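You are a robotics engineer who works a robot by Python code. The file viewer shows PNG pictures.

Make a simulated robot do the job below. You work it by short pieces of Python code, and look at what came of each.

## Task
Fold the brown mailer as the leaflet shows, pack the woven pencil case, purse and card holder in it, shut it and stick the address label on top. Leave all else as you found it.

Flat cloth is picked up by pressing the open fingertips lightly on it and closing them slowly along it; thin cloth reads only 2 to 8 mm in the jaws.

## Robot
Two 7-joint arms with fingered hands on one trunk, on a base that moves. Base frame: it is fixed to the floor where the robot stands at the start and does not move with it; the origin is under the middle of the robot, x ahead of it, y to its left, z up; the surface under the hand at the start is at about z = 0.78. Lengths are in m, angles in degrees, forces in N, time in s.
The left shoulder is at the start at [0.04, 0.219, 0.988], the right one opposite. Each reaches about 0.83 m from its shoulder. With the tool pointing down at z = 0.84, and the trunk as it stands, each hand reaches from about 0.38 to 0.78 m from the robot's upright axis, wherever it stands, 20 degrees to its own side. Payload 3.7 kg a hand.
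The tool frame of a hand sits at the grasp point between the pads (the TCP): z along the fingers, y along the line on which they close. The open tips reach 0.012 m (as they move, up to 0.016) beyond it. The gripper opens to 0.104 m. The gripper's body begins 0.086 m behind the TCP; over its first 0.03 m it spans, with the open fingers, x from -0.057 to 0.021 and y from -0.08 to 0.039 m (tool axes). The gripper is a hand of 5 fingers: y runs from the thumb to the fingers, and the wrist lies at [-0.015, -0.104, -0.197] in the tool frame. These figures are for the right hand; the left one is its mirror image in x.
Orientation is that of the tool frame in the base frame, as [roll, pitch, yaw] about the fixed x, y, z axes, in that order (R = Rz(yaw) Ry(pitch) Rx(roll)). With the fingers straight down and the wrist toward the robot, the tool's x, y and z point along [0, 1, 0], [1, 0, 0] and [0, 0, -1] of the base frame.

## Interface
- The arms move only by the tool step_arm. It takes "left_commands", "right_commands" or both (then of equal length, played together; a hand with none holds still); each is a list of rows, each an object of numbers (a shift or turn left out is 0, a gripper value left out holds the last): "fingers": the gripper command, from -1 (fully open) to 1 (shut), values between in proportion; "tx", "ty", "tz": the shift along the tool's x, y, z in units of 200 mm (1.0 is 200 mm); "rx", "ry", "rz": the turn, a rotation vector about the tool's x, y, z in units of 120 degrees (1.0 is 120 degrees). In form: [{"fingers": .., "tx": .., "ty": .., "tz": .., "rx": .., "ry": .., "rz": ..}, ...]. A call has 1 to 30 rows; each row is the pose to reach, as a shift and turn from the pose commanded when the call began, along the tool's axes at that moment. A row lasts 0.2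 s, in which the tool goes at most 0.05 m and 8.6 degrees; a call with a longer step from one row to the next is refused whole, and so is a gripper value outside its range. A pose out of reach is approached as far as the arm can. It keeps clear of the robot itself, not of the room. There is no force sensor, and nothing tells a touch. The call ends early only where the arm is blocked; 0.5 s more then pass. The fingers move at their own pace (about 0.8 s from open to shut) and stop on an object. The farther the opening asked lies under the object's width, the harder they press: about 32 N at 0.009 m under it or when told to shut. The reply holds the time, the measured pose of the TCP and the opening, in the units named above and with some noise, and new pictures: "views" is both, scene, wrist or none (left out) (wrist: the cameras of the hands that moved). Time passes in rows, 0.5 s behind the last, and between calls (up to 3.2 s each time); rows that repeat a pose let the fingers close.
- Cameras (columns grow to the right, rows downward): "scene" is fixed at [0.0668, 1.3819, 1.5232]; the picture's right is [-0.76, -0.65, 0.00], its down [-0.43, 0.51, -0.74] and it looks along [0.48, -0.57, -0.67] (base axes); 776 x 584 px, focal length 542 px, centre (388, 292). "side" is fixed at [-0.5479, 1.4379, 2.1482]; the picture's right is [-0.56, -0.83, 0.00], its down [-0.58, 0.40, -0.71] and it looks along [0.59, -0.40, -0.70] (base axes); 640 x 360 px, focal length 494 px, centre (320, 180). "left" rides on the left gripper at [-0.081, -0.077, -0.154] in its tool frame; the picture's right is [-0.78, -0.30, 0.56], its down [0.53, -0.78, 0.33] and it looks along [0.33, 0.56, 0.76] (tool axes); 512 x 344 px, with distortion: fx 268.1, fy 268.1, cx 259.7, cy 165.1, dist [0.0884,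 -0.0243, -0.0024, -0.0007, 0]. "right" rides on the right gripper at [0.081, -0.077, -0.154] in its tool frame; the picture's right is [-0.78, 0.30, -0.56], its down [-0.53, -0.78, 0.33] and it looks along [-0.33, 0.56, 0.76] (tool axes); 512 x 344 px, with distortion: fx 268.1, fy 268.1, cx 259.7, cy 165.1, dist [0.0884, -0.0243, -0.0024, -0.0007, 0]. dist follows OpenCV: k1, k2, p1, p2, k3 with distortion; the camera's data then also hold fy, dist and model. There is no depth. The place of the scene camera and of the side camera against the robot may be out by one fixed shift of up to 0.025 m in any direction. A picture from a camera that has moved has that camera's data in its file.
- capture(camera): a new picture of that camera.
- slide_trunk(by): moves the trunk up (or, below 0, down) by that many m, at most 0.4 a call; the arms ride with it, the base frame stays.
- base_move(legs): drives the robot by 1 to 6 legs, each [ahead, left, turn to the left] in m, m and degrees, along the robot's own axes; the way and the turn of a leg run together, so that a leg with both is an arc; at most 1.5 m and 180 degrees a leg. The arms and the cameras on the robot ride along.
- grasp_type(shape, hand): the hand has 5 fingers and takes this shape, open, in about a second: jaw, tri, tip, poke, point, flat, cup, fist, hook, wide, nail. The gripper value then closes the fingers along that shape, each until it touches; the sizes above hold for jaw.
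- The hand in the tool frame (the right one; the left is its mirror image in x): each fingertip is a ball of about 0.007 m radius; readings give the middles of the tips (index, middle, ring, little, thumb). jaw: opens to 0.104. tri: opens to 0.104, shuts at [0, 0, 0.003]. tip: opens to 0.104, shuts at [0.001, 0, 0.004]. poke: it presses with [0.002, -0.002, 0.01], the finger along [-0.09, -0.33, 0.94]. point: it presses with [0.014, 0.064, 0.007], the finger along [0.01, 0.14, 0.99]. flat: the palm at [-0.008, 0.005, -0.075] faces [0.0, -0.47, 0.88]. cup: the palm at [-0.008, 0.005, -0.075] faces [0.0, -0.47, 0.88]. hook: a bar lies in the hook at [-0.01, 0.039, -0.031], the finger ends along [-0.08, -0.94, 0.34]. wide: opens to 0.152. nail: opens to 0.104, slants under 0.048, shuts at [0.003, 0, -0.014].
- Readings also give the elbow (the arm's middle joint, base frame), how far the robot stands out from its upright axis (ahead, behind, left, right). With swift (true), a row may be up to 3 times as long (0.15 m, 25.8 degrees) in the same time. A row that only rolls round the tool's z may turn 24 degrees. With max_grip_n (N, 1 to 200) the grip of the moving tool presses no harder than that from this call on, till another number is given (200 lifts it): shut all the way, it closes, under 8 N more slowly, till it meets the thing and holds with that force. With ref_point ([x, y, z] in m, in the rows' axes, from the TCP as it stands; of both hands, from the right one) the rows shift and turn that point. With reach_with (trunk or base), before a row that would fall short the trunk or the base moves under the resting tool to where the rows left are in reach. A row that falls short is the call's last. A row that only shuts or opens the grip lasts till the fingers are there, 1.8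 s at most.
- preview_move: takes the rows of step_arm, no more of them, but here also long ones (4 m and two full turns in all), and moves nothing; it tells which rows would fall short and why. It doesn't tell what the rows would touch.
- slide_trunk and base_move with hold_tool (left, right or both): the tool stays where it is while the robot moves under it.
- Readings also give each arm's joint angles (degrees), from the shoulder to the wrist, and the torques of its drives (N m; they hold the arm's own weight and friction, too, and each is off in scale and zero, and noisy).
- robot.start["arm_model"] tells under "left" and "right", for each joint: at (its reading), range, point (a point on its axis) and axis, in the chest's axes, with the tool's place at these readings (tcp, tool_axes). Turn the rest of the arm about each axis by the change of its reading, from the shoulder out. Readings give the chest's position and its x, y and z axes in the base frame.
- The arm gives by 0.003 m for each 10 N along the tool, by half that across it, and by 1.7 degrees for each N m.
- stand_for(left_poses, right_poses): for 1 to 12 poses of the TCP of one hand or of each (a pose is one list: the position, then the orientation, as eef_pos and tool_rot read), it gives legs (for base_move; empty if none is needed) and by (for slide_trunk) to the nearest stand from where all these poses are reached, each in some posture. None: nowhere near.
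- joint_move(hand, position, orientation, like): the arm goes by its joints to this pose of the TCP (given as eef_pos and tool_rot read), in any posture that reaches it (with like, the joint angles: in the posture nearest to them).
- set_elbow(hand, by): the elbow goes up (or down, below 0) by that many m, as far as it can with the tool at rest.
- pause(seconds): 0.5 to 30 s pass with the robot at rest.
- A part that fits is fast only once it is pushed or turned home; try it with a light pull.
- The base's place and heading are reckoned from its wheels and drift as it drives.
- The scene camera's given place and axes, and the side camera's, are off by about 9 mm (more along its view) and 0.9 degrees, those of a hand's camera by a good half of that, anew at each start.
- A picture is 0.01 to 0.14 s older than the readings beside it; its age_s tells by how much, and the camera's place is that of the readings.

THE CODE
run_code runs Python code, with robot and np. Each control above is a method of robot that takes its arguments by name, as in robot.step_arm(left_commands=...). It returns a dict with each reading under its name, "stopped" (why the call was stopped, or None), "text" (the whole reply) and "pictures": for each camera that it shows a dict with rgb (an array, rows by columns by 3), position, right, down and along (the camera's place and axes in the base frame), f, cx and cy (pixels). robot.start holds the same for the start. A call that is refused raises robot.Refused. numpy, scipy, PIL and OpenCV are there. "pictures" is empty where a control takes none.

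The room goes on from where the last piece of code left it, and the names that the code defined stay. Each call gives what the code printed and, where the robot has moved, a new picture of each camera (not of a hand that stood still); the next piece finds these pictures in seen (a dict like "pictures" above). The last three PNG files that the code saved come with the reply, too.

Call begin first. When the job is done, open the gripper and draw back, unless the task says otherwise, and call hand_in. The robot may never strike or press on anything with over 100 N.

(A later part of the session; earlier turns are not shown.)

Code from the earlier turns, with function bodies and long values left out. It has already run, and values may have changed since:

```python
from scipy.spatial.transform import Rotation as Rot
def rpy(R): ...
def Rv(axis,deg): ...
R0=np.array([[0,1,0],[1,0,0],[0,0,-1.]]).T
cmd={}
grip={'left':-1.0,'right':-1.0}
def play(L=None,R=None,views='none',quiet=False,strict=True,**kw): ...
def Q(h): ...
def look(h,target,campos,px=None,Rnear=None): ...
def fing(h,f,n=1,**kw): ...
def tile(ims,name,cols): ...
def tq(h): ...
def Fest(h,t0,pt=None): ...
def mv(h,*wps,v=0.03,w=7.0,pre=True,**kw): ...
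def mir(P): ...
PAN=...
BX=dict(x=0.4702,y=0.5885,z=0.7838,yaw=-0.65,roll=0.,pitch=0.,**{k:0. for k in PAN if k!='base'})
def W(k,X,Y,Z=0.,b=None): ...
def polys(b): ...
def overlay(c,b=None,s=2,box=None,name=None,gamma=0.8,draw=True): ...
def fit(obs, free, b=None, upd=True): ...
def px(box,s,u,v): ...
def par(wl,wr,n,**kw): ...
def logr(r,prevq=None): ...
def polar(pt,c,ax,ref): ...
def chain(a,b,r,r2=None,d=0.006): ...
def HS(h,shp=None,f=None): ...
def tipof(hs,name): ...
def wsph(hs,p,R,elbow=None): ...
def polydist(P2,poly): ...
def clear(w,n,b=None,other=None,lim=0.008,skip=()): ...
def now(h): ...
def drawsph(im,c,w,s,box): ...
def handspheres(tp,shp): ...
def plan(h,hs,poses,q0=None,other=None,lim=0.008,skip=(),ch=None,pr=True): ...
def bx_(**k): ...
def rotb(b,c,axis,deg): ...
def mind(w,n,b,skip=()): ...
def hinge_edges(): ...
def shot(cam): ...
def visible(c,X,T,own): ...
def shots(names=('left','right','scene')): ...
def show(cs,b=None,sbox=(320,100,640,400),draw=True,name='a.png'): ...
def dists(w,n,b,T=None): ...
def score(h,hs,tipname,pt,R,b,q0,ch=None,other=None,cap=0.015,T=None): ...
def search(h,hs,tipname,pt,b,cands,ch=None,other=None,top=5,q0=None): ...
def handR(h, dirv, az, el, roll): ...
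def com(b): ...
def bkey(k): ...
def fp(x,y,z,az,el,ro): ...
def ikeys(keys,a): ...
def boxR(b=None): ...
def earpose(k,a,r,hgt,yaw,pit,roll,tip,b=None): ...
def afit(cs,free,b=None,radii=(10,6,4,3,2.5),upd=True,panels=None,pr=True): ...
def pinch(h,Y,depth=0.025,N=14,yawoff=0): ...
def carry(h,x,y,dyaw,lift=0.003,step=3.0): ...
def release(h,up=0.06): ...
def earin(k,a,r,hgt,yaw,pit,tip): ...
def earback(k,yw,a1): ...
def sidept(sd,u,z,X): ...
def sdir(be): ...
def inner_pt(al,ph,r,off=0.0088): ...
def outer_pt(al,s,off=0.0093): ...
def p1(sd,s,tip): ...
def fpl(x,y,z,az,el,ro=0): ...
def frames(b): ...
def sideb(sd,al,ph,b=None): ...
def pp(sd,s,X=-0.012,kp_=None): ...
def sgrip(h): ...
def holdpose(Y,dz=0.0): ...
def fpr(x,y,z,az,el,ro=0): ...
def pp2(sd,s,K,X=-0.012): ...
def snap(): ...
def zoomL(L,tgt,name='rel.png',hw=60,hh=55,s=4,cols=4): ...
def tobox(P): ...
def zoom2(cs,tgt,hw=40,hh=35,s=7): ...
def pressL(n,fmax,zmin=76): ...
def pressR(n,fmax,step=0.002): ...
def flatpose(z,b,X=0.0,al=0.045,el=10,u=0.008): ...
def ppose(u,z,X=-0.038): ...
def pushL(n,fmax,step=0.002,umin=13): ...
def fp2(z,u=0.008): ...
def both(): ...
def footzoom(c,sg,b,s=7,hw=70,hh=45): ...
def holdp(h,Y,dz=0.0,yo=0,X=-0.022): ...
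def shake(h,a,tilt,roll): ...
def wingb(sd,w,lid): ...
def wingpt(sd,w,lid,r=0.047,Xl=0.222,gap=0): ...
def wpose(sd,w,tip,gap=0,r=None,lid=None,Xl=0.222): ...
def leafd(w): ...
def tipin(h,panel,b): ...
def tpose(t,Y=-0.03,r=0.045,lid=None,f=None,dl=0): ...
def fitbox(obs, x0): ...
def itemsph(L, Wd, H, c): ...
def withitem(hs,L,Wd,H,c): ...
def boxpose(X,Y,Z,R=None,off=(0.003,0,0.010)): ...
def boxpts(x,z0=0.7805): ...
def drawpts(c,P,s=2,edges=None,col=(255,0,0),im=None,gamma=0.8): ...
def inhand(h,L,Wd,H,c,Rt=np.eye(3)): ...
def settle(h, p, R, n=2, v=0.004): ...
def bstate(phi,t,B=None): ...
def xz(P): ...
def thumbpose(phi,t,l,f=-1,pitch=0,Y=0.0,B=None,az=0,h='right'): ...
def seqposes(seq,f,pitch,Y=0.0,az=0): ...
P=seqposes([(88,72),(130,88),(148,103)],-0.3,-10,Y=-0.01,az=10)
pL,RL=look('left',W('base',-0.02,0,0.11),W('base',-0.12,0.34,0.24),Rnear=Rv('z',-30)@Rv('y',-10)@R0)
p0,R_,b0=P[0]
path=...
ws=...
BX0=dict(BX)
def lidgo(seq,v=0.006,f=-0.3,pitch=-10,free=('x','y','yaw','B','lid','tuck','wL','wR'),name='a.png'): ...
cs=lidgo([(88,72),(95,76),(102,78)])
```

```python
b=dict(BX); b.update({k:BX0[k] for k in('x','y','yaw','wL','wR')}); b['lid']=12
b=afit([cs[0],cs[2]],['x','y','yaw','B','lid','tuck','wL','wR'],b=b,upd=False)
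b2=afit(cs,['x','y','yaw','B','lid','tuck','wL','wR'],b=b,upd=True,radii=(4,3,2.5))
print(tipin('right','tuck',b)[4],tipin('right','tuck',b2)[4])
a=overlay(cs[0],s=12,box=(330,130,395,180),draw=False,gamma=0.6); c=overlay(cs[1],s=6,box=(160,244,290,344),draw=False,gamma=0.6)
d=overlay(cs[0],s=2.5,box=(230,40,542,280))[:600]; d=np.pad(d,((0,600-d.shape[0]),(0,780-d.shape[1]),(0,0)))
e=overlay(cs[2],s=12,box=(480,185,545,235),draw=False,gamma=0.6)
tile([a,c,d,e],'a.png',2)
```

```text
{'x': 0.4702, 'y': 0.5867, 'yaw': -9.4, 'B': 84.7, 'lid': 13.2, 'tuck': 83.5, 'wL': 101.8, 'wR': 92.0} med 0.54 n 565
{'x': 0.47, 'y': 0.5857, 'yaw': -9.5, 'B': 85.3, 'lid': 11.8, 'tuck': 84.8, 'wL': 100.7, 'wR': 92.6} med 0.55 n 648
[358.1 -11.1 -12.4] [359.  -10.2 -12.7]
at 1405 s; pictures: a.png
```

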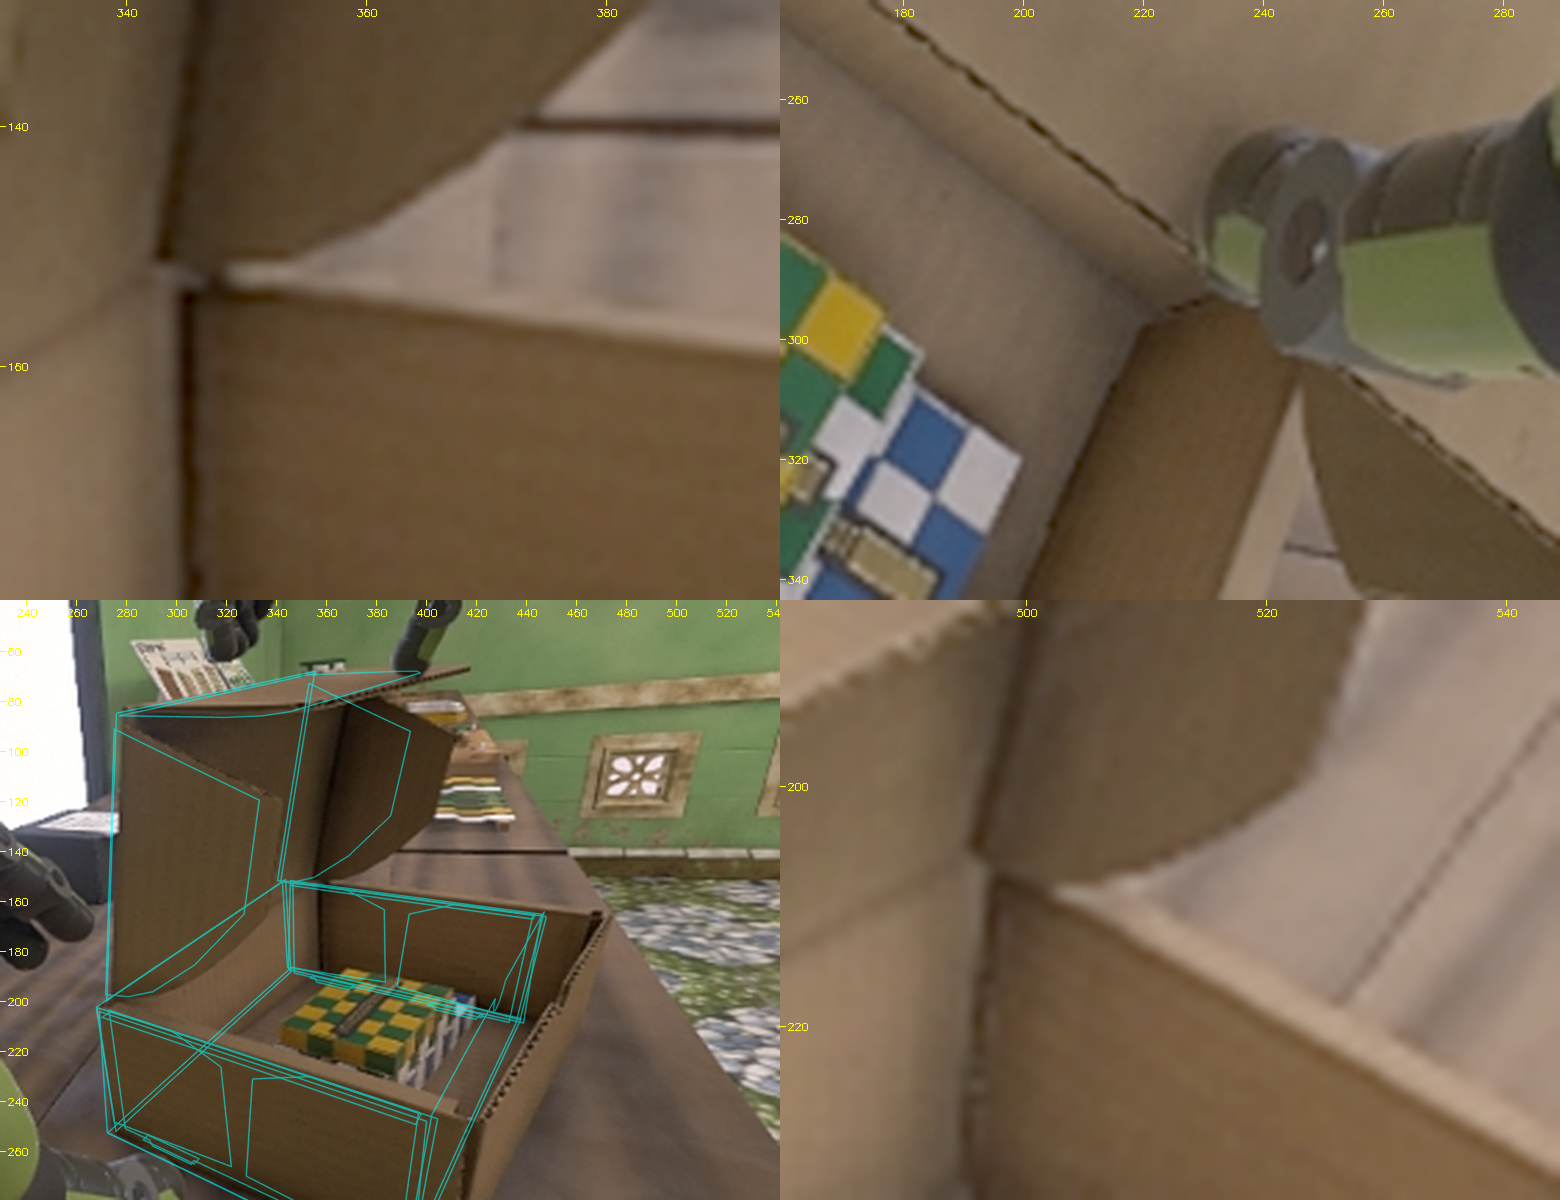

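```python
from scipy.optimize import brentq
def lidgap(hs,p,R,b,panel='lid'):
    w,n=wsph(hs,p,R); k=np.array([s.startswith(('index','middle','ring','little')) for s in n]); w=w[k]
    Rr,t=frames(b)[panel]; l=(w[:,:3]-t)@Rr
    return (np.hypot(polydist(l[:,:2],PAN[panel][3]),np.maximum(-l[:,2]-0.0035,0))+np.minimum(-l[:,2]-0.0035,0)-w[:,3]).min()
def cornerpose(phi,t,l,f,gap=0.0,pmax=8,B=None,Y=-0.01,az=8):
    hs=HS('right','jaw',f)
    g=lambda pit: lidgap(hs,*thumbpose(phi,t,l,f,pit,Y,B,az))-gap
    pit=pmax if g(pmax)>0 else (brentq(g,-45,pmax) if g(-45)>0 else -45)
    p,R,b=thumbpose(phi,t,l,f,pit,Y,B,az); return p,R,b,f,pit,g(pit)+gap
for phi,t,l,f in[(97,76,0.032,0.2),(102,82,0.031,0.2),(110,84,0.03,0.2),(120,85,0.029,0.2),(130,86,0.03,0.1),(140,88,0.035,-0.1),(146,92,0.04,-0.2),(148,100,0.042,-0.3),(155,98,0.035,-0.3),(160,96,0.028,-0.3)]:
    p,R,b,f,pit,g=cornerpose(phi,t,l,f)
    print(phi,t,'pitch %.0f gap %.1f'%(pit,g*1000),'E',xz(W('tuck',0.361,0,-0.0035,b))[[0,2]],end=' '); plan('right',HS('right','jaw',f),[(p,R,b)],lim=0.003)
```

```text
97 76 pitch 8 gap 12.7 E [ -5.9 226.3] 0 [0.526 0.571 1.012] ik ok m35 [101, 17, -92, 82, 74, -80, 68] {'tuck:thumbT': 0}
102 82 pitch 8 gap 10.6 E [-19.  211.1] 0 [0.513 0.573 1.004] ik ok m35 [101, 18, -93, 86, 73, -80, 71] {'tuck:thumbT': 0}
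110 84 pitch 8 gap 8.0 E [-36.9 193.7] 0 [0.494 0.576 0.993] ik ok m35 [101, 19, -94, 91, 72, -80, 76] {'tuck:thumbT': -1}
120 85 pitch 8 gap 3.6 E [-55.6 170.6] 0 [0.473 0.58  0.977] ik ok m35 [100, 20, -95, 96, 70, -80, 80] {'tuck:thumbT': -1}
130 86 pitch 8 gap 0.5 E [-69.9 144.6] 0 [0.457 0.583 0.956] ik ok m34 [98, 20, -96, 100, 68, -81, 84] {'lid:indexT': 1, 'lid:middleT': 2, 'tuck:thumbT': -1}
140 88 pitch 1 gap -0.0 E [-78.4 115.9] 0 [0.445 0.586 0.932] ik ok m32 [95, 20, -98, 107, 56, -83, 93] {'lid:indexT': 0, 'lid:middleT': 1, 'tuck:thumbT': -1}
146 92 pitch -7 gap 0.0 E [-78.2  96.4] 0 [0.439 0.587 0.916] ik ok m28 [92, 19, -101, 113, 43, -87, 100] {'lid:indexT': 0, 'lid:middleT': 1, 'tuck:thumbT': -1}
148 100 pitch -9 gap 0.0 E [-70.4  86.5] 0 [0.443 0.587 0.907] ik ok m27 [89, 19, -101, 112, 40, -88, 100] {'lid:indexT': 0, 'lid:middleT': 1, 'tuck:thumbT': -1, 'tuck:thumb3': 2}
155 98 pitch -9 gap 0.0 E [-73.3  68.8] 0 [0.44  0.587 0.896] ik ok m26 [87, 19, -101, 113, 37, -89, 100] {'lid:indexT': 0, 'lid:middleT': 1, 'tuck:thumbT': 0, 'tuck:thumb3': 2}
160 96 pitch -8 gap 0.0 E [-74.6  56.1] 0 [0.438 0.587 0.89 ] ik ok m27 [86, 19, -101, 112, 37, -88, 100] {'lid:indexT': 0, 'lid:middleT': 1, 'tuck:thumbT': 0, 'tuck:thumb3': 2}
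at 1405 s; pictures: none, as the robot has not moved
```

```python
p,R=cmd['right']; RB=boxR()
mv('right',(p+RB@[0.012,0,0.012],R),(p+RB@[0.022,0,0.035],R),v=0.008)
cs=shots(); b=dict(BX); b['lid']=6; b['tuck']=73
afit(cs,['x','y','yaw','B','lid','tuck','wL','wR'],b=b); print('phi',BX['B']+BX['lid'])
a=overlay(cs[0],s=3,box=(230,30,500,330),draw=False); c=overlay(cs[0],s=3,box=(230,30,500,330))
tile([a,c],'a.png',2)
def cornerf(phi,t,l,gap=0.0,pit=8,fmax=0.6,Y=-0.01,az=8):
    g=lambda f: lidgap(HS('right','jaw',f),*thumbpose(phi,t,l,f,pit,Y,None,az))-gap
    f=fmax if g(fmax)>0 else (brentq(g,-1,fmax) if g(-1)>0 else -1)
    p,R,b=thumbpose(phi,t,l,f,pit,Y,None,az); return p,R,b,f,pit,g(f)+gap
for phi,t,l in[(92,74,0.032),(97,79,0.032),(102,82,0.031),(110,84,0.03),(120,85,0.029),(130,86,0.03)]:
    p,R,b,f,pit,g=cornerf(phi,t,l)
    print(phi,t,'f %.2f gap %.1f'%(f,g*1000),'idx',np.round(frames(b)['lid'][0].T@(p+R@tipof(HS('right','jaw',f),'indexT')-frames(b)['lid'][1]),3),end=' '); plan('right',HS('right','jaw',f),[(p,R,b)],lim=0.003)
```

```text
right pos [0.5252 0.5738 1.0506] rot [170.4   2.   90.7] err mm [ 0.4 -0.6 -1.5] deg 0.4 w 0.0681 q [95, 20, -81, 97, 50, -88, 72]
{'x': 0.4707, 'y': 0.5841, 'yaw': -9.6, 'B': 85.6, 'lid': 1.6, 'tuck': 70.2, 'wL': 99.5, 'wR': 94.5} med 0.48 n 678
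phi 87.17989473872535
92 74 f 0.58 gap -0.0 idx [ 0.302  0.001 -0.001] 0 [0.527 0.567 1.017] ik ok m35 [102, 18, -92, 82, 75, -80, 68] {'lid:indexT': 3, 'tuck:indexT': 0, 'tuck:middleT': 1, 'tuck:thumbT': 0}
97 79 f 0.40 gap -0.0 idx [ 0.295  0.002 -0.01 ] 0 [0.519 0.569 1.011] ik ok m35 [101, 18, -93, 85, 74, -80, 70] {'lid:indexT': 0, 'lid:middleT': 1, 'tuck:indexT': 1, 'tuck:middleT': 2, 'tuck:thumbT': -1}
102 82 f 0.37 gap -0.0 idx [ 0.29   0.002 -0.01 ] 0 [0.507 0.571 1.004] ik ok m35 [101, 19, -93, 88, 73, -80, 72] {'lid:indexT': 0, 'lid:middleT': 1, 'tuck:indexT': 2, 'tuck:thumbT': -1}
110 84 f 0.34 gap 0.0 idx [ 0.282  0.003 -0.011] 0 [0.49  0.574 0.993] ik ok m35 [101, 20, -94, 92, 72, -80, 76] {'lid:indexT': 0, 'lid:middleT': 1, 'tuck:thumbT': -1}
120 85 f 0.27 gap 0.0 idx [ 0.273  0.003 -0.011] 0 [0.471 0.578 0.977] ik ok m35 [100, 20, -95, 97, 71, -80, 81] {'lid:indexT': 0, 'lid:middleT': 1, 'tuck:thumbT': -1}
130 86 f 0.11 gap 0.0 idx [ 0.259  0.004 -0.011] 0 [0.457 0.581 0.956] ik ok m34 [98, 20, -96, 100, 68, -81, 84] {'lid:indexT': 0, 'lid:middleT': 2, 'tuck:thumbT': 0}
at 1407 s; pictures: scene, right, side, a.png
```

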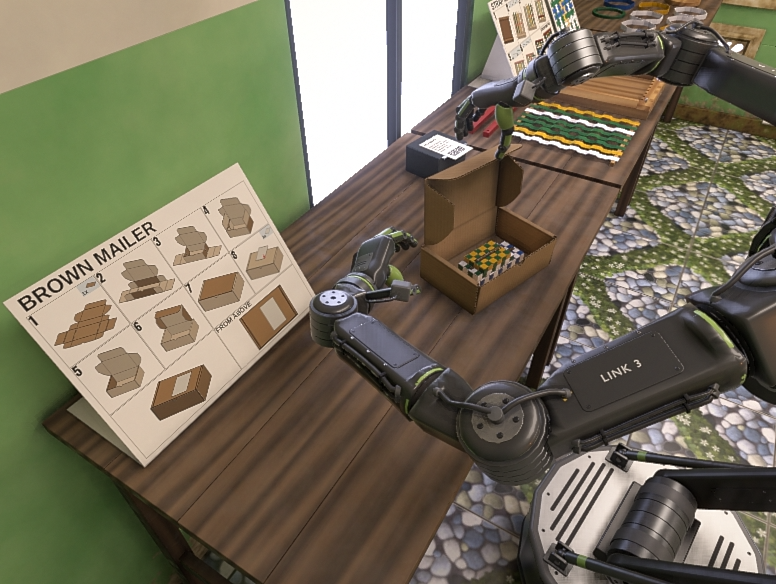

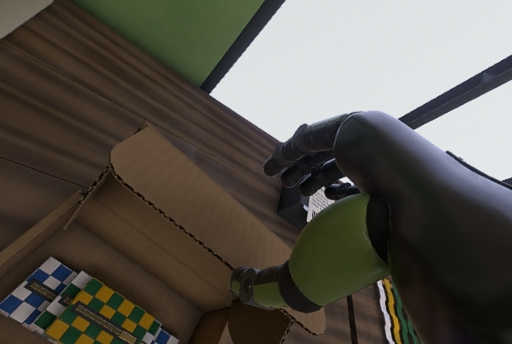

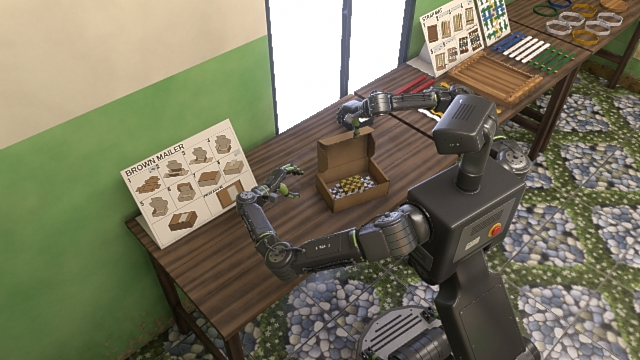

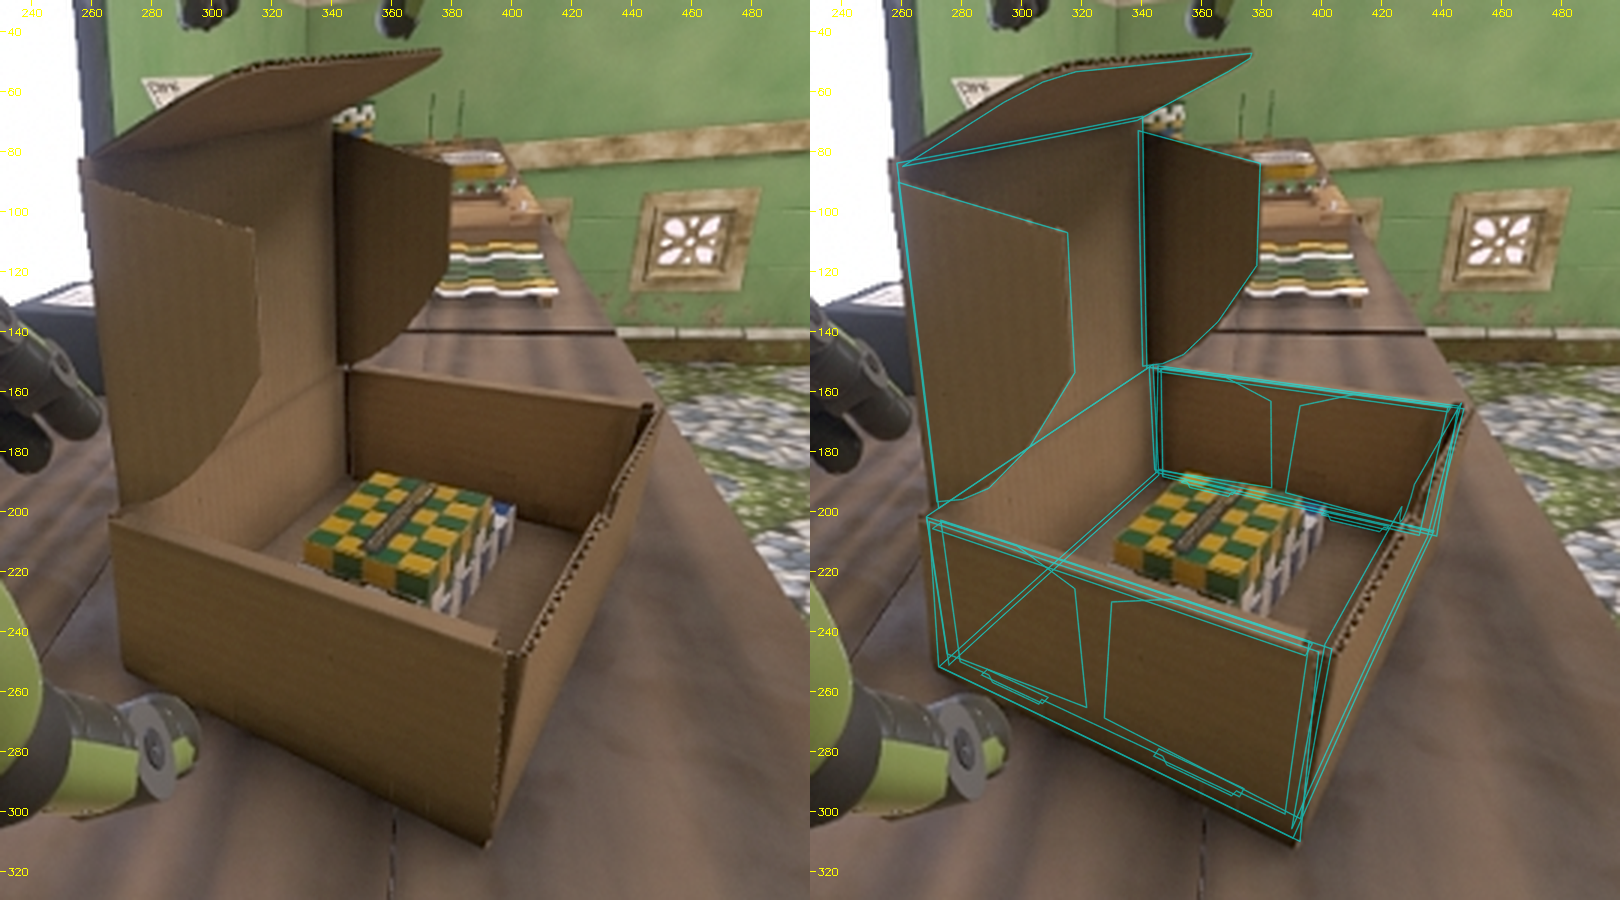

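```python
def view(cs,name='a.png',box=(230,30,500,330)):
    a=overlay(cs[0],s=3,box=box,draw=False); c=overlay(cs[0],s=3,box=box); tile([a,c],name,2)
def refit(b,free=('x','y','yaw','B','lid','tuck','wL','wR'),name='a.png'):
    cs=shots(); b=afit(cs,list(free),b=b); print('phi %.1f'%(b['B']+b['lid']),'thumb in tuck',tipin('right','tuck',b)[4],'idx in lid',tipin('right','lid',b)[0],'E',xz(W('tuck',0.361,0,-0.0035,b)))
    view(cs,name); return cs
f=0.28
P=[thumbpose(phi,t,l,f,8,-0.01,None,8) for phi,t,l in[(87.5,71,0.031),(91,78,0.030),(97,84,0.029),(104,86,0.028),(112,86,0.027)]]
plan('right',HS('right','jaw',f),P,lim=0.004)
mv('right',(P[0][0]+[0,0,0.02],P[0][1],f),v=0.012,w=5); fing('right',f,2)
mv('right',*[(p,R) for p,R,b in P],v=0.005)
cs=refit(P[-1][2])
```

```text
0 [0.552 0.564 1.02 ] ik ok m35 [100, 16, -91, 75, 74, -80, 62] {'tuck:thumbT': 0}
1 [0.541 0.566 1.015] ik ok m36 [101, 16, -93, 78, 75, -79, 65] {'tuck:thumbT': 0}
2 [0.525 0.569 1.008] ik ok m36 [102, 18, -94, 83, 74, -79, 69] {'tuck:thumbT': -1}
3 [0.508 0.572 1.   ] ik ok m36 [102, 19, -95, 88, 74, -79, 73] {'tuck:thumbT': -1}
4 [0.49  0.575 0.99 ] ik ok m36 [102, 20, -96, 92, 73, -79, 77] {'tuck:thumbT': -1}
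right pos [0.5523 0.5628 1.0381] rot [-171.8   -1.    88.4] err mm [ 0.1 -1.4 -1.7] deg 0.3 w 0.0349 q [94, 15, -77, 74, 66, -88, 58]
right pos [0.4905 0.5748 0.9897] rot [-171.9   -1.1   88.2] err mm [ 0.7  0.1 -0.2] deg 0.2 w 0.0379 q [89, 19, -80, 92, 62, -90, 72]
{'x': 0.4698, 'y': 0.5868, 'yaw': -9.6, 'B': 88.6, 'lid': 18.7, 'tuck': 90.9, 'wL': 100.6, 'wR': 92.9} med 0.54 n 657
phi 107.2 thumb in tuck [327.4 -11.5  -9. ] idx in lid [276.7   1.4 -11.6] E [-33.3  -0.  191.4]
at 1413 s; pictures: scene, right, side, a.png
```

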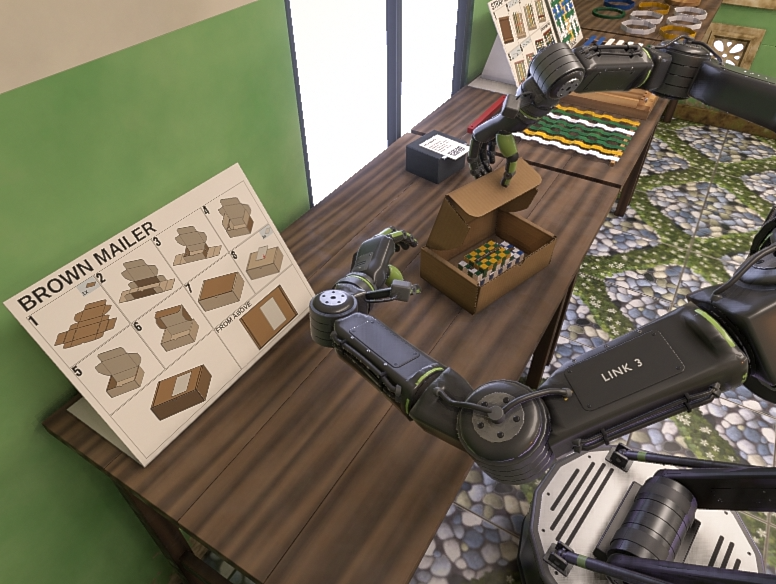

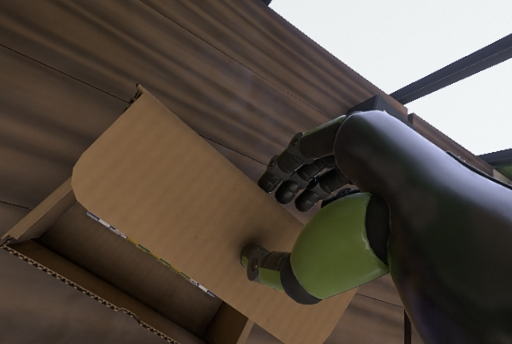

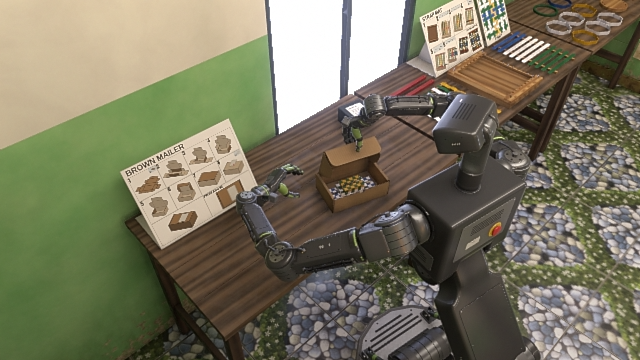

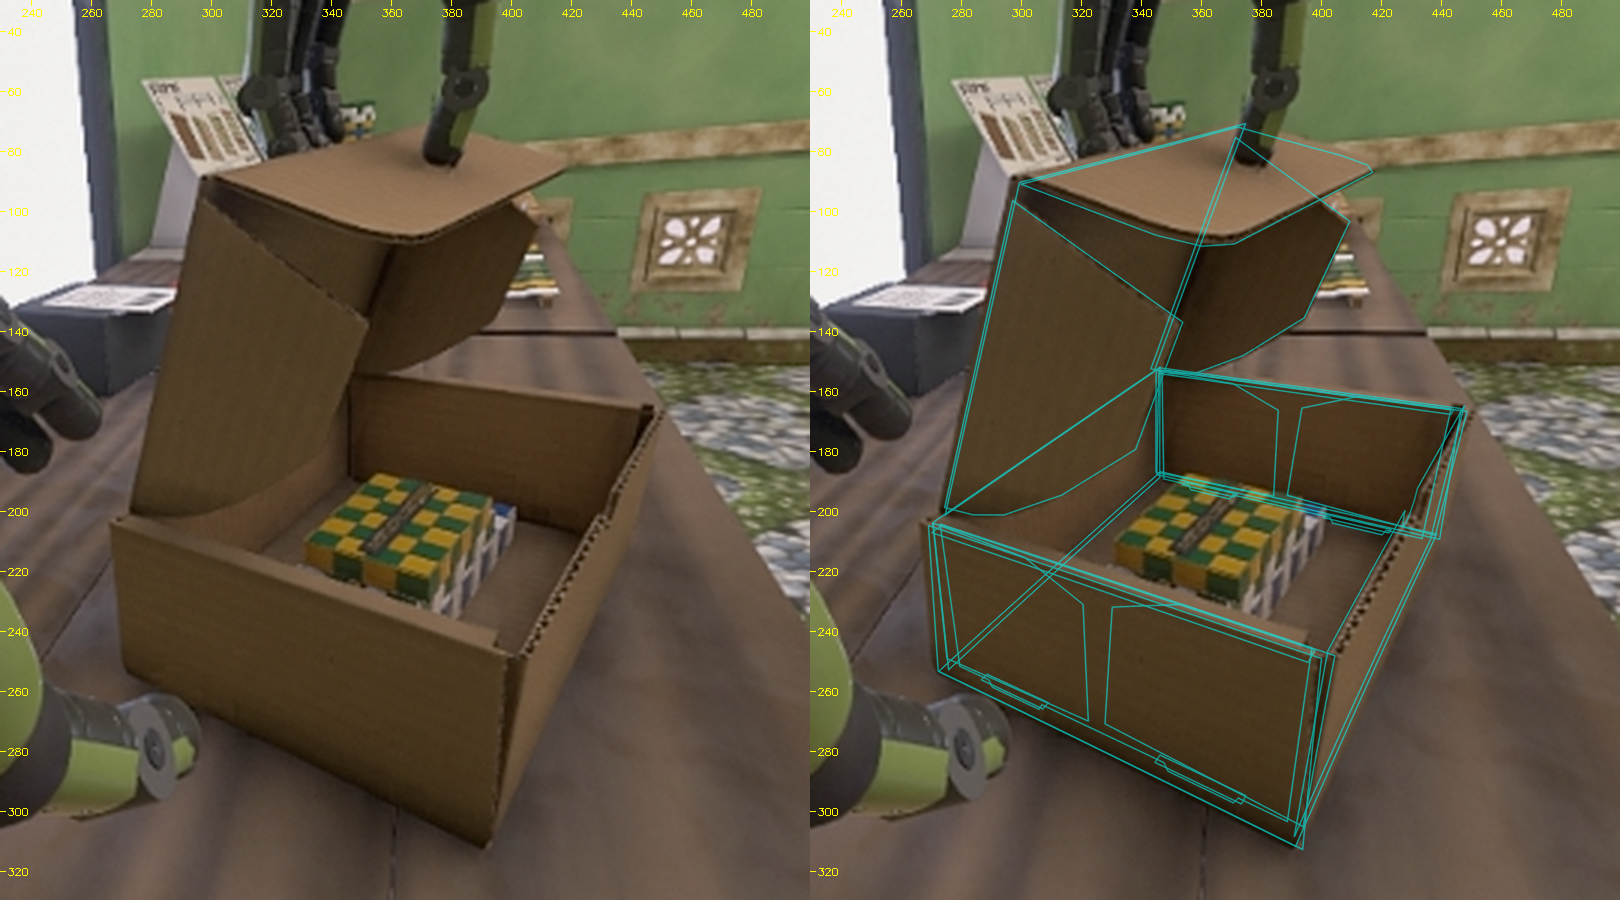

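```python
P=[cornerf(phi,t,l,gap=0.0005) for phi,t,l in[(112,90,0.034),(117,89,0.034),(122,89,0.034)]]
print([(round(x[3],2),round(x[5],4)) for x in P])
t0=tq('right')
mv('right',*[(x[0],x[1],x[3]) for x in P],v=0.004)
print(np.round(Fest('right',t0),1))
cs=refit(P[-1][2])
```

```text
[(0.23, np.float64(0.0005)), (0.18, np.float64(0.0005)), (0.13, np.float64(0.0005))]
right pos [0.4638 0.5819 0.9695] rot [-171.9   -1.1   88.2] err mm [ 0.6 -0.8  1.1] deg 0.2 w 0.046 q [87, 20, -81, 98, 60, -91, 77]
[ 0.5 -1.3  0.3]
{'x': 0.4711, 'y': 0.5844, 'yaw': -9.7, 'B': 91.5, 'lid': 27.9, 'tuck': 91.1, 'wL': 98.8, 'wR': 93.6} med 0.49 n 595
phi 119.4 thumb in tuck [332.8  -7.9 -11.6] idx in lid [262.4   6.1  -9.9] E [-59.5   0.  165.6]
at 1416 s; pictures: scene, right, side, a.png
```

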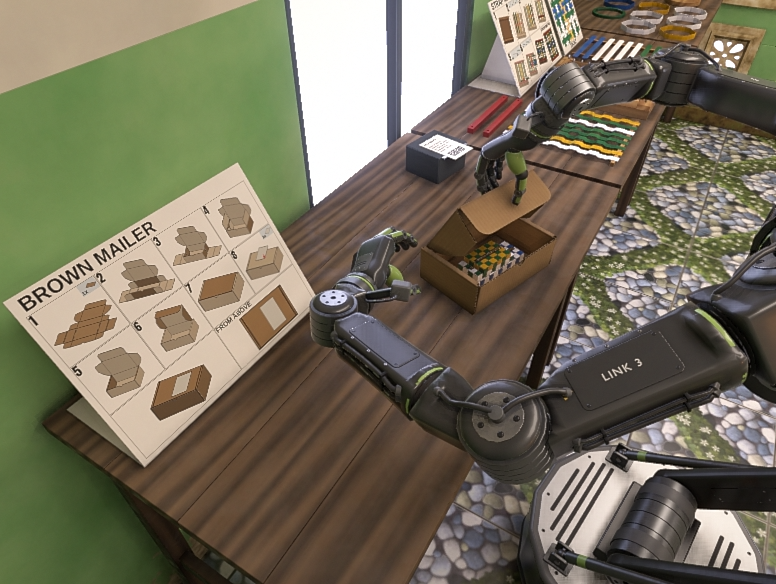

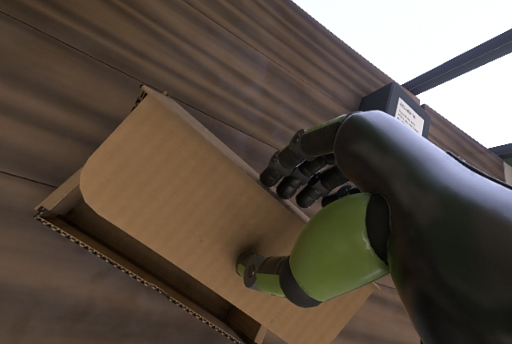

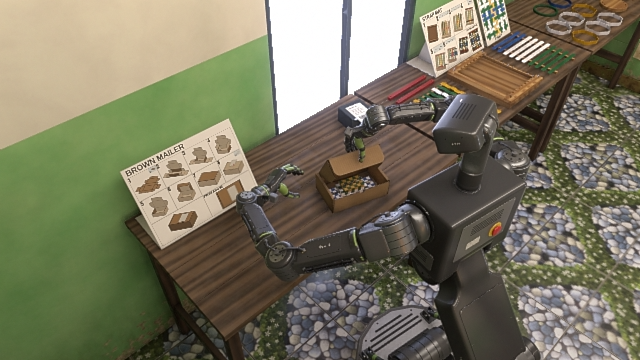

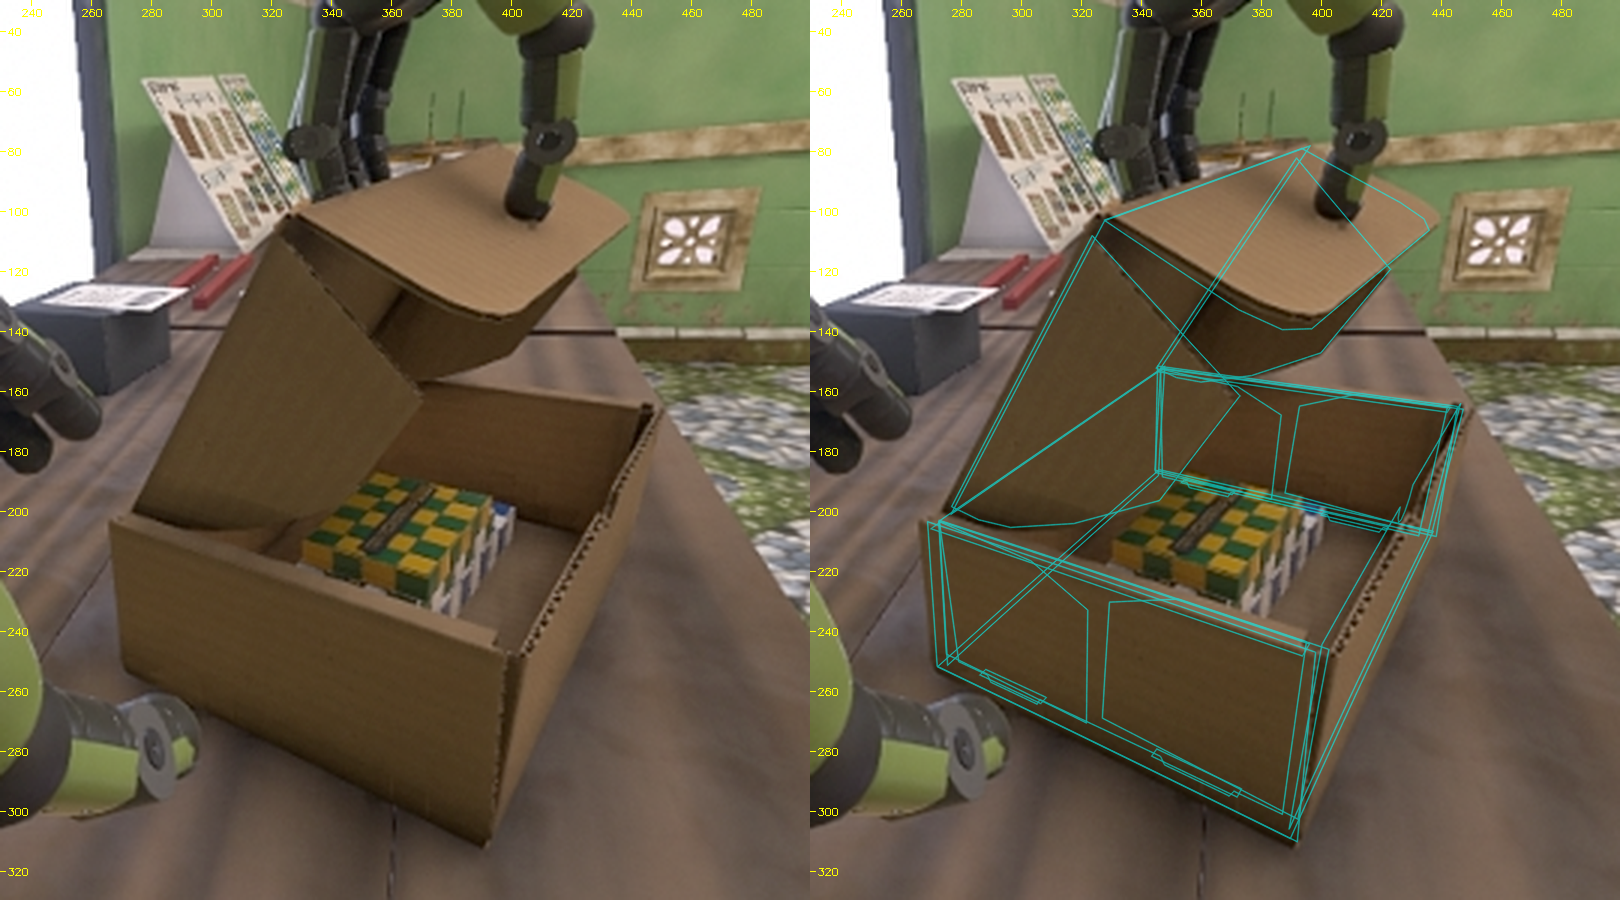

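```python
BX['B']=91; BX['lid']=28.4
P=[cornerf(phi,t,l,gap=0.0005,pit=pit) for phi,t,l,pit in[(124,91,0.040,7),(130,91,0.040,5),(136,92,0.040,2)]]
print([(round(x[3],2),round(x[5],4)) for x in P])
t0=tq('right')
mv('right',*[(x[0],x[1],x[3]) for x in P],v=0.004)
print(np.round(Fest('right',t0),1))
cs=refit(P[-1][2])
```

```text
[(-0.02, np.float64(0.0005)), (-0.11, np.float64(0.0005)), (-0.19, np.float64(0.0005))]
right pos [0.4442 0.5843 0.9352] rot [-177.8    0.    88.3] err mm [ 0.2 -0.7 -0.1] deg 0.4 w 0.0642 q [85, 20, -86, 107, 51, -91, 86]
[-0.4  1.7 -0.8]
{'x': 0.4698, 'y': 0.5854, 'yaw': -9.6, 'B': 89.5, 'lid': 45.3, 'tuck': 89.4, 'wL': 100.8, 'wR': 95.8} med 0.49 n 523
phi 134.8 thumb in tuck [336.8 -10.1  -9.4] idx in lid [243.4   6.1  -9.3] E [-78.3   0.  128.9]
at 1418 s; pictures: scene, right, side, a.png
```

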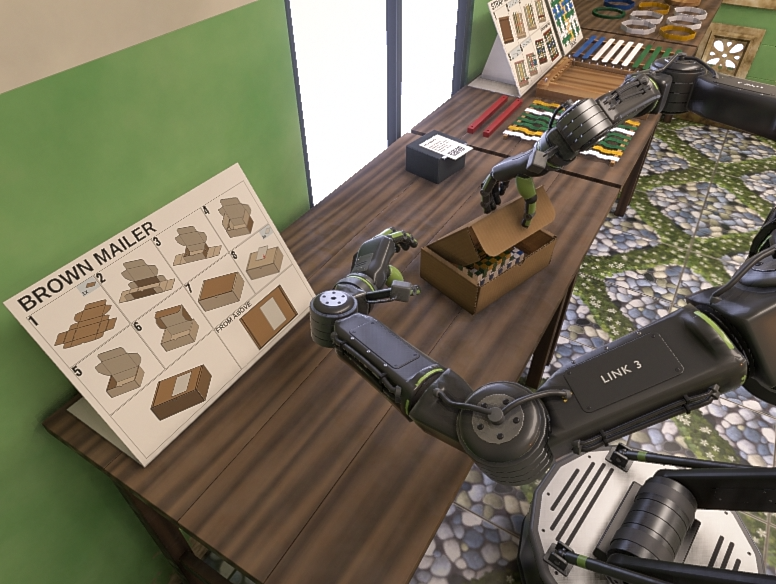

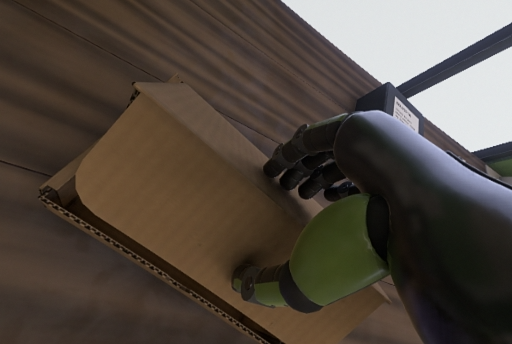

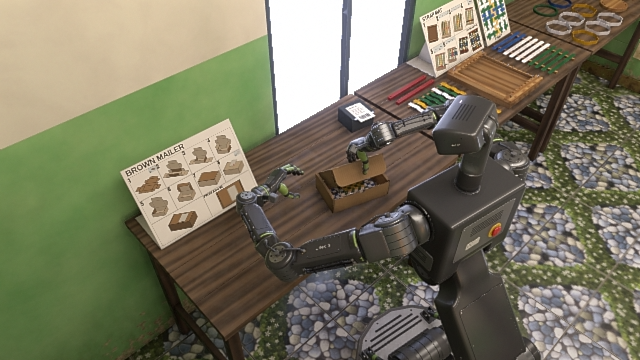

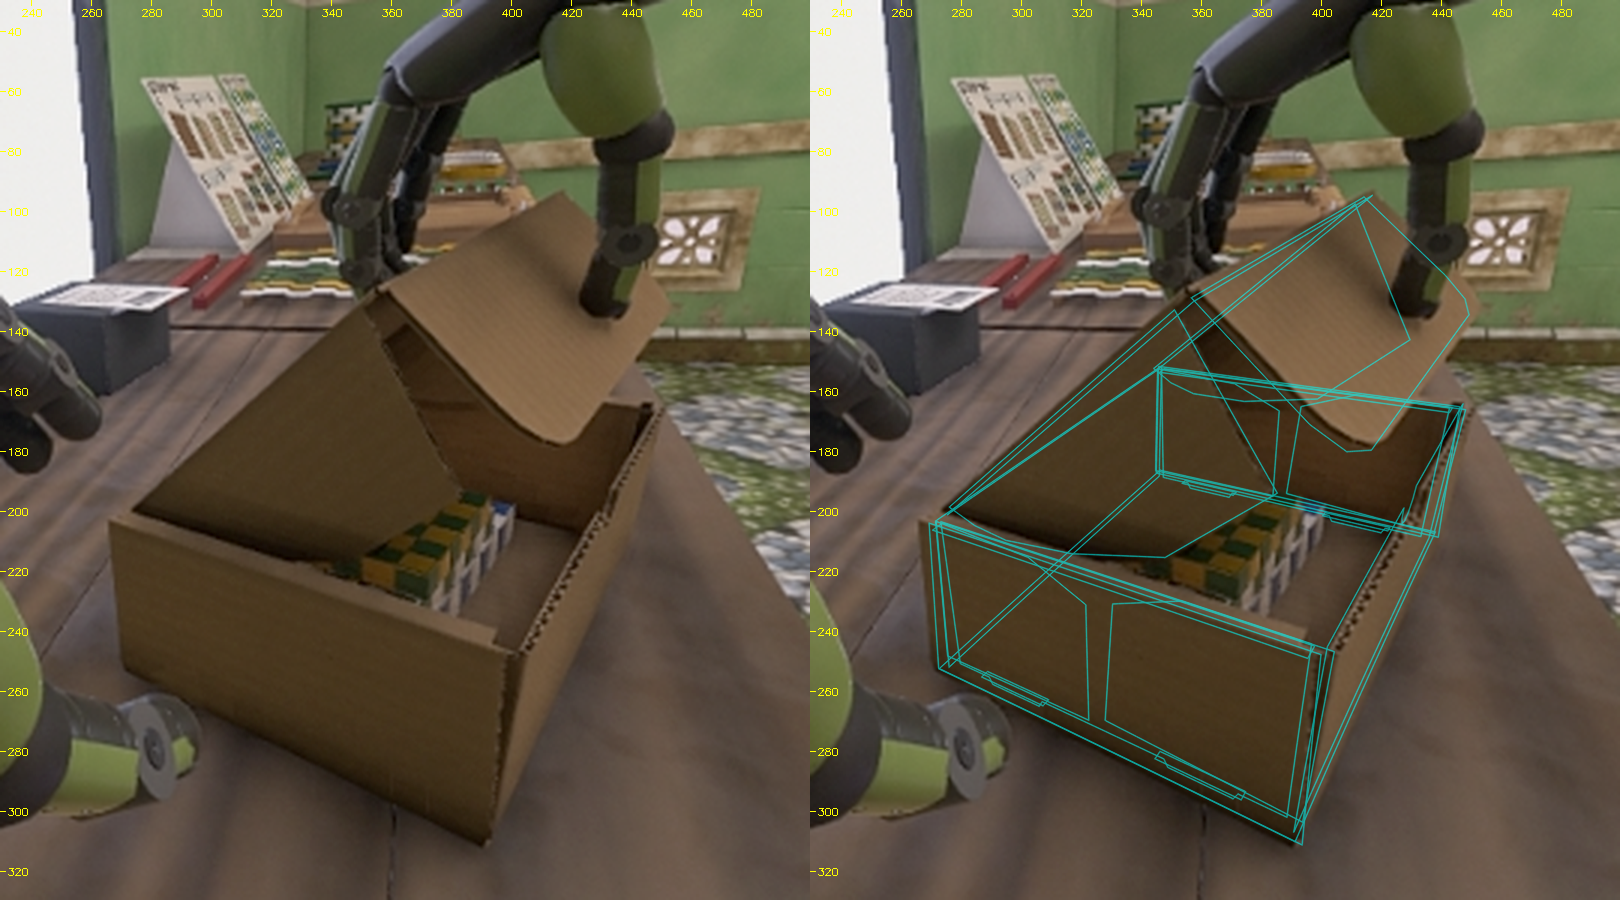

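```python
P=[cornerf(phi,t,l,gap=0.0005,pit=pit) for phi,t,l,pit in[(140,95,0.044,-1),(144,100,0.044,-4),(147,104,0.043,-6)]]
print([(round(x[3],2),round(x[5],4)) for x in P])
plan('right',HS('right','jaw',P[-1][3]),[P[-1][:3]],lim=0.004)
t0=tq('right')
mv('right',*[(x[0],x[1],x[3]) for x in P],v=0.004)
print(np.round(Fest('right',t0),1))
cs=refit(P[-1][2],free=('x','y','yaw','B','F','lid','tuck','wL'))
print('Ftop',xz(W('F',-0.1492,0.05,0)))
```

```text
[(-0.36, np.float64(0.0005)), (-0.4, np.float64(0.0005)), (-0.4, np.float64(0.0005))]
0 [0.443 0.586 0.905] ik ok m29 [89, 19, -100, 111, 42, -86, 98] {'lid:indexT': 1, 'lid:middleT': 2, 'tuck:thumbT': 0, 'tuck:thumb3': 1}
right pos [0.4426 0.5867 0.9057] rot [174.    0.8  88.5] err mm [-0.5  0.2  0.5] deg 0.1 w 0.0713 q [82, 20, -92, 111, 38, -91, 92]
[-1.3 -1.5  3.4]
{'x': 0.4748, 'y': 0.5841, 'yaw': -9.4, 'B': 90.0, 'F': 86.3, 'lid': 57.2, 'tuck': 95.6, 'wL': 99.6} med 0.49 n 431
phi 147.3 thumb in tuck [338.1  -9.  -10.1] idx in lid [229.    8.5  -8.7] E [-81.2  -0.   91. ]
Ftop [-76.6  50.   74.1]
at 1421 s; pictures: scene, right, side, a.png
```

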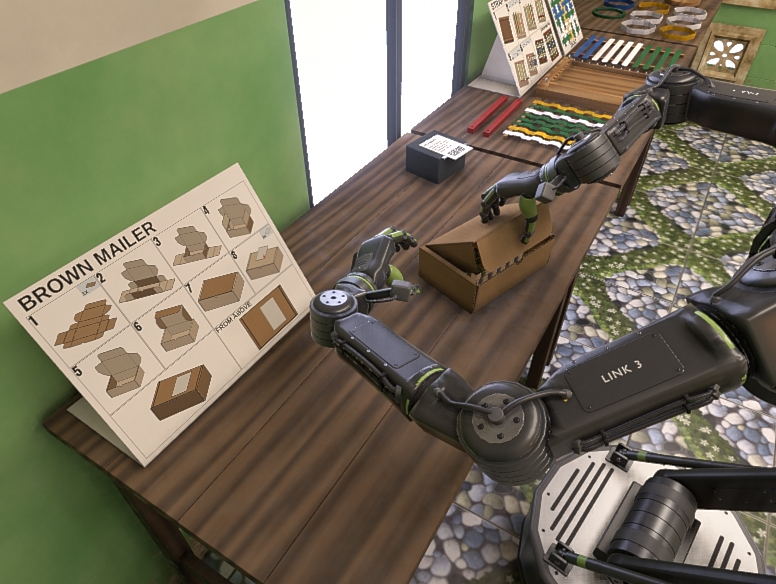

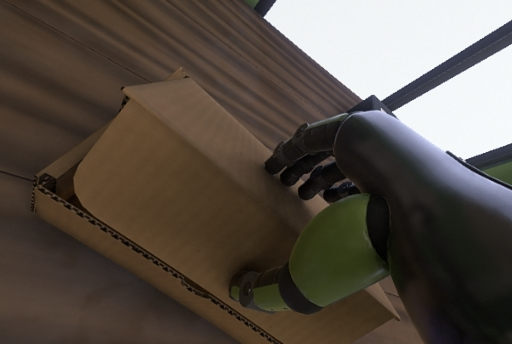

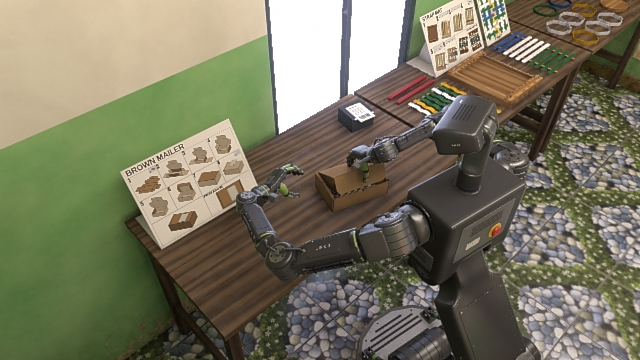

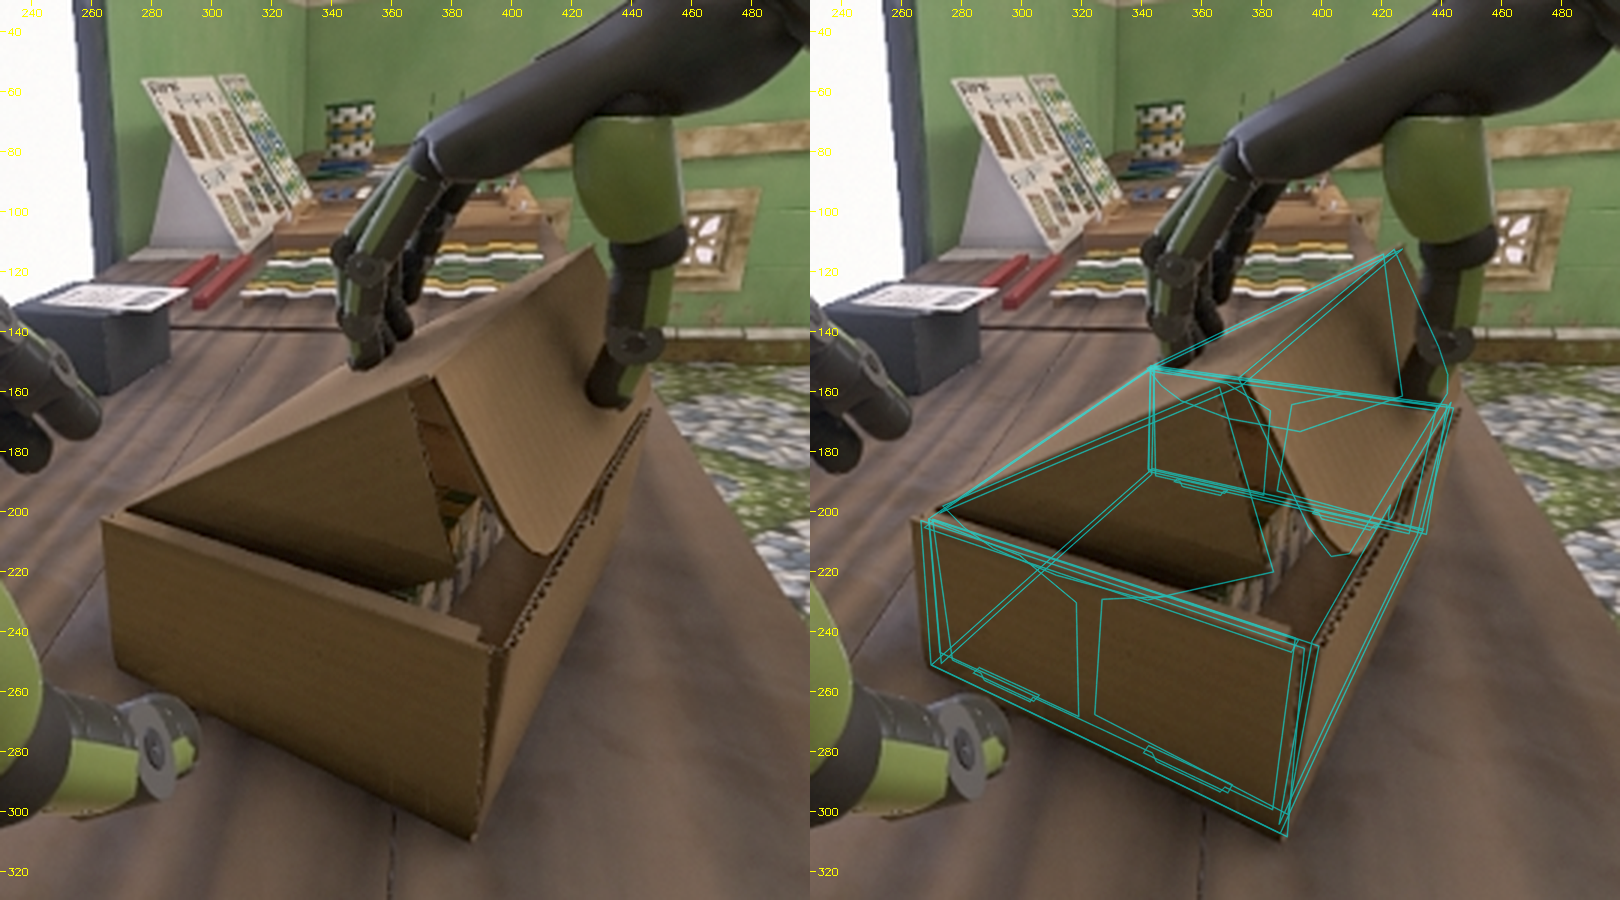

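```python
for pit in(-6,-8,-10,-12):
    x=cornerf(148,105,0.045,gap=-0.001,pit=pit); b=x[2]
    print(pit,round(x[3],2),np.round(frames(b)['lid'][0].T@(x[0]+x[1]@tipof(HS('right','jaw',x[3]),'indexT')-frames(b)['lid'][1]),4),np.round((x[0]-cmd['right'][0])*1000,1))
x=cornerf(148,105,0.045,gap=-0.001,pit=-11)
p0,R0_=cmd['right']; f0=grip['right']
from scipy.spatial.transform import Slerp
sl=Slerp([0,1],Rot.from_matrix([R0_,x[1]]))
rows=[(p0+(x[0]-p0)*a,sl(a).as_matrix(),f0+(x[3]-f0)*min(1,a*1.15)) for a in np.linspace(0.125,1,8)]
play(R=rows)
cs=refit(x[2],free=('x','y','yaw','B','F','lid','tuck','wL'))
print('Ftop',xz(W('F',-0.1492,0.05,0)))
```

```text
-6 -0.46 [ 0.2192  0.0084 -0.0095] [ 4.9 -1.2 -4.7]
-8 -0.38 [ 0.2241  0.0078 -0.0095] [ 2.8 -1.  -3.3]
-10 -0.31 [ 0.2285  0.0073 -0.0095] [ 0.8 -0.9 -2.1]
-12 -0.25 [ 0.2326  0.0069 -0.0095] [-1.1 -0.7 -0.9]
right pos [0.4422 0.5872 0.9036] rot [169.6   1.4  88.3] err mm [-0.7  1.5 -0.1] deg 0.5 w 0.066 q [81, 20, -94, 113, 32, -93, 95]
{'x': 0.4759, 'y': 0.5839, 'yaw': -9.4, 'B': 89.3, 'F': 85.7, 'lid': 59.9, 'tuck': 95.9, 'wL': 101.2} med 0.27 n 438
phi 149.2 thumb in tuck [337.8  -7.7  -8.5] idx in lid [233.3   9.5 -10.2] E [-80.4   0.   85.6]
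Ftop [-77.3  50.   74.1]
at 1423 s; pictures: scene, right, side, a.png
```

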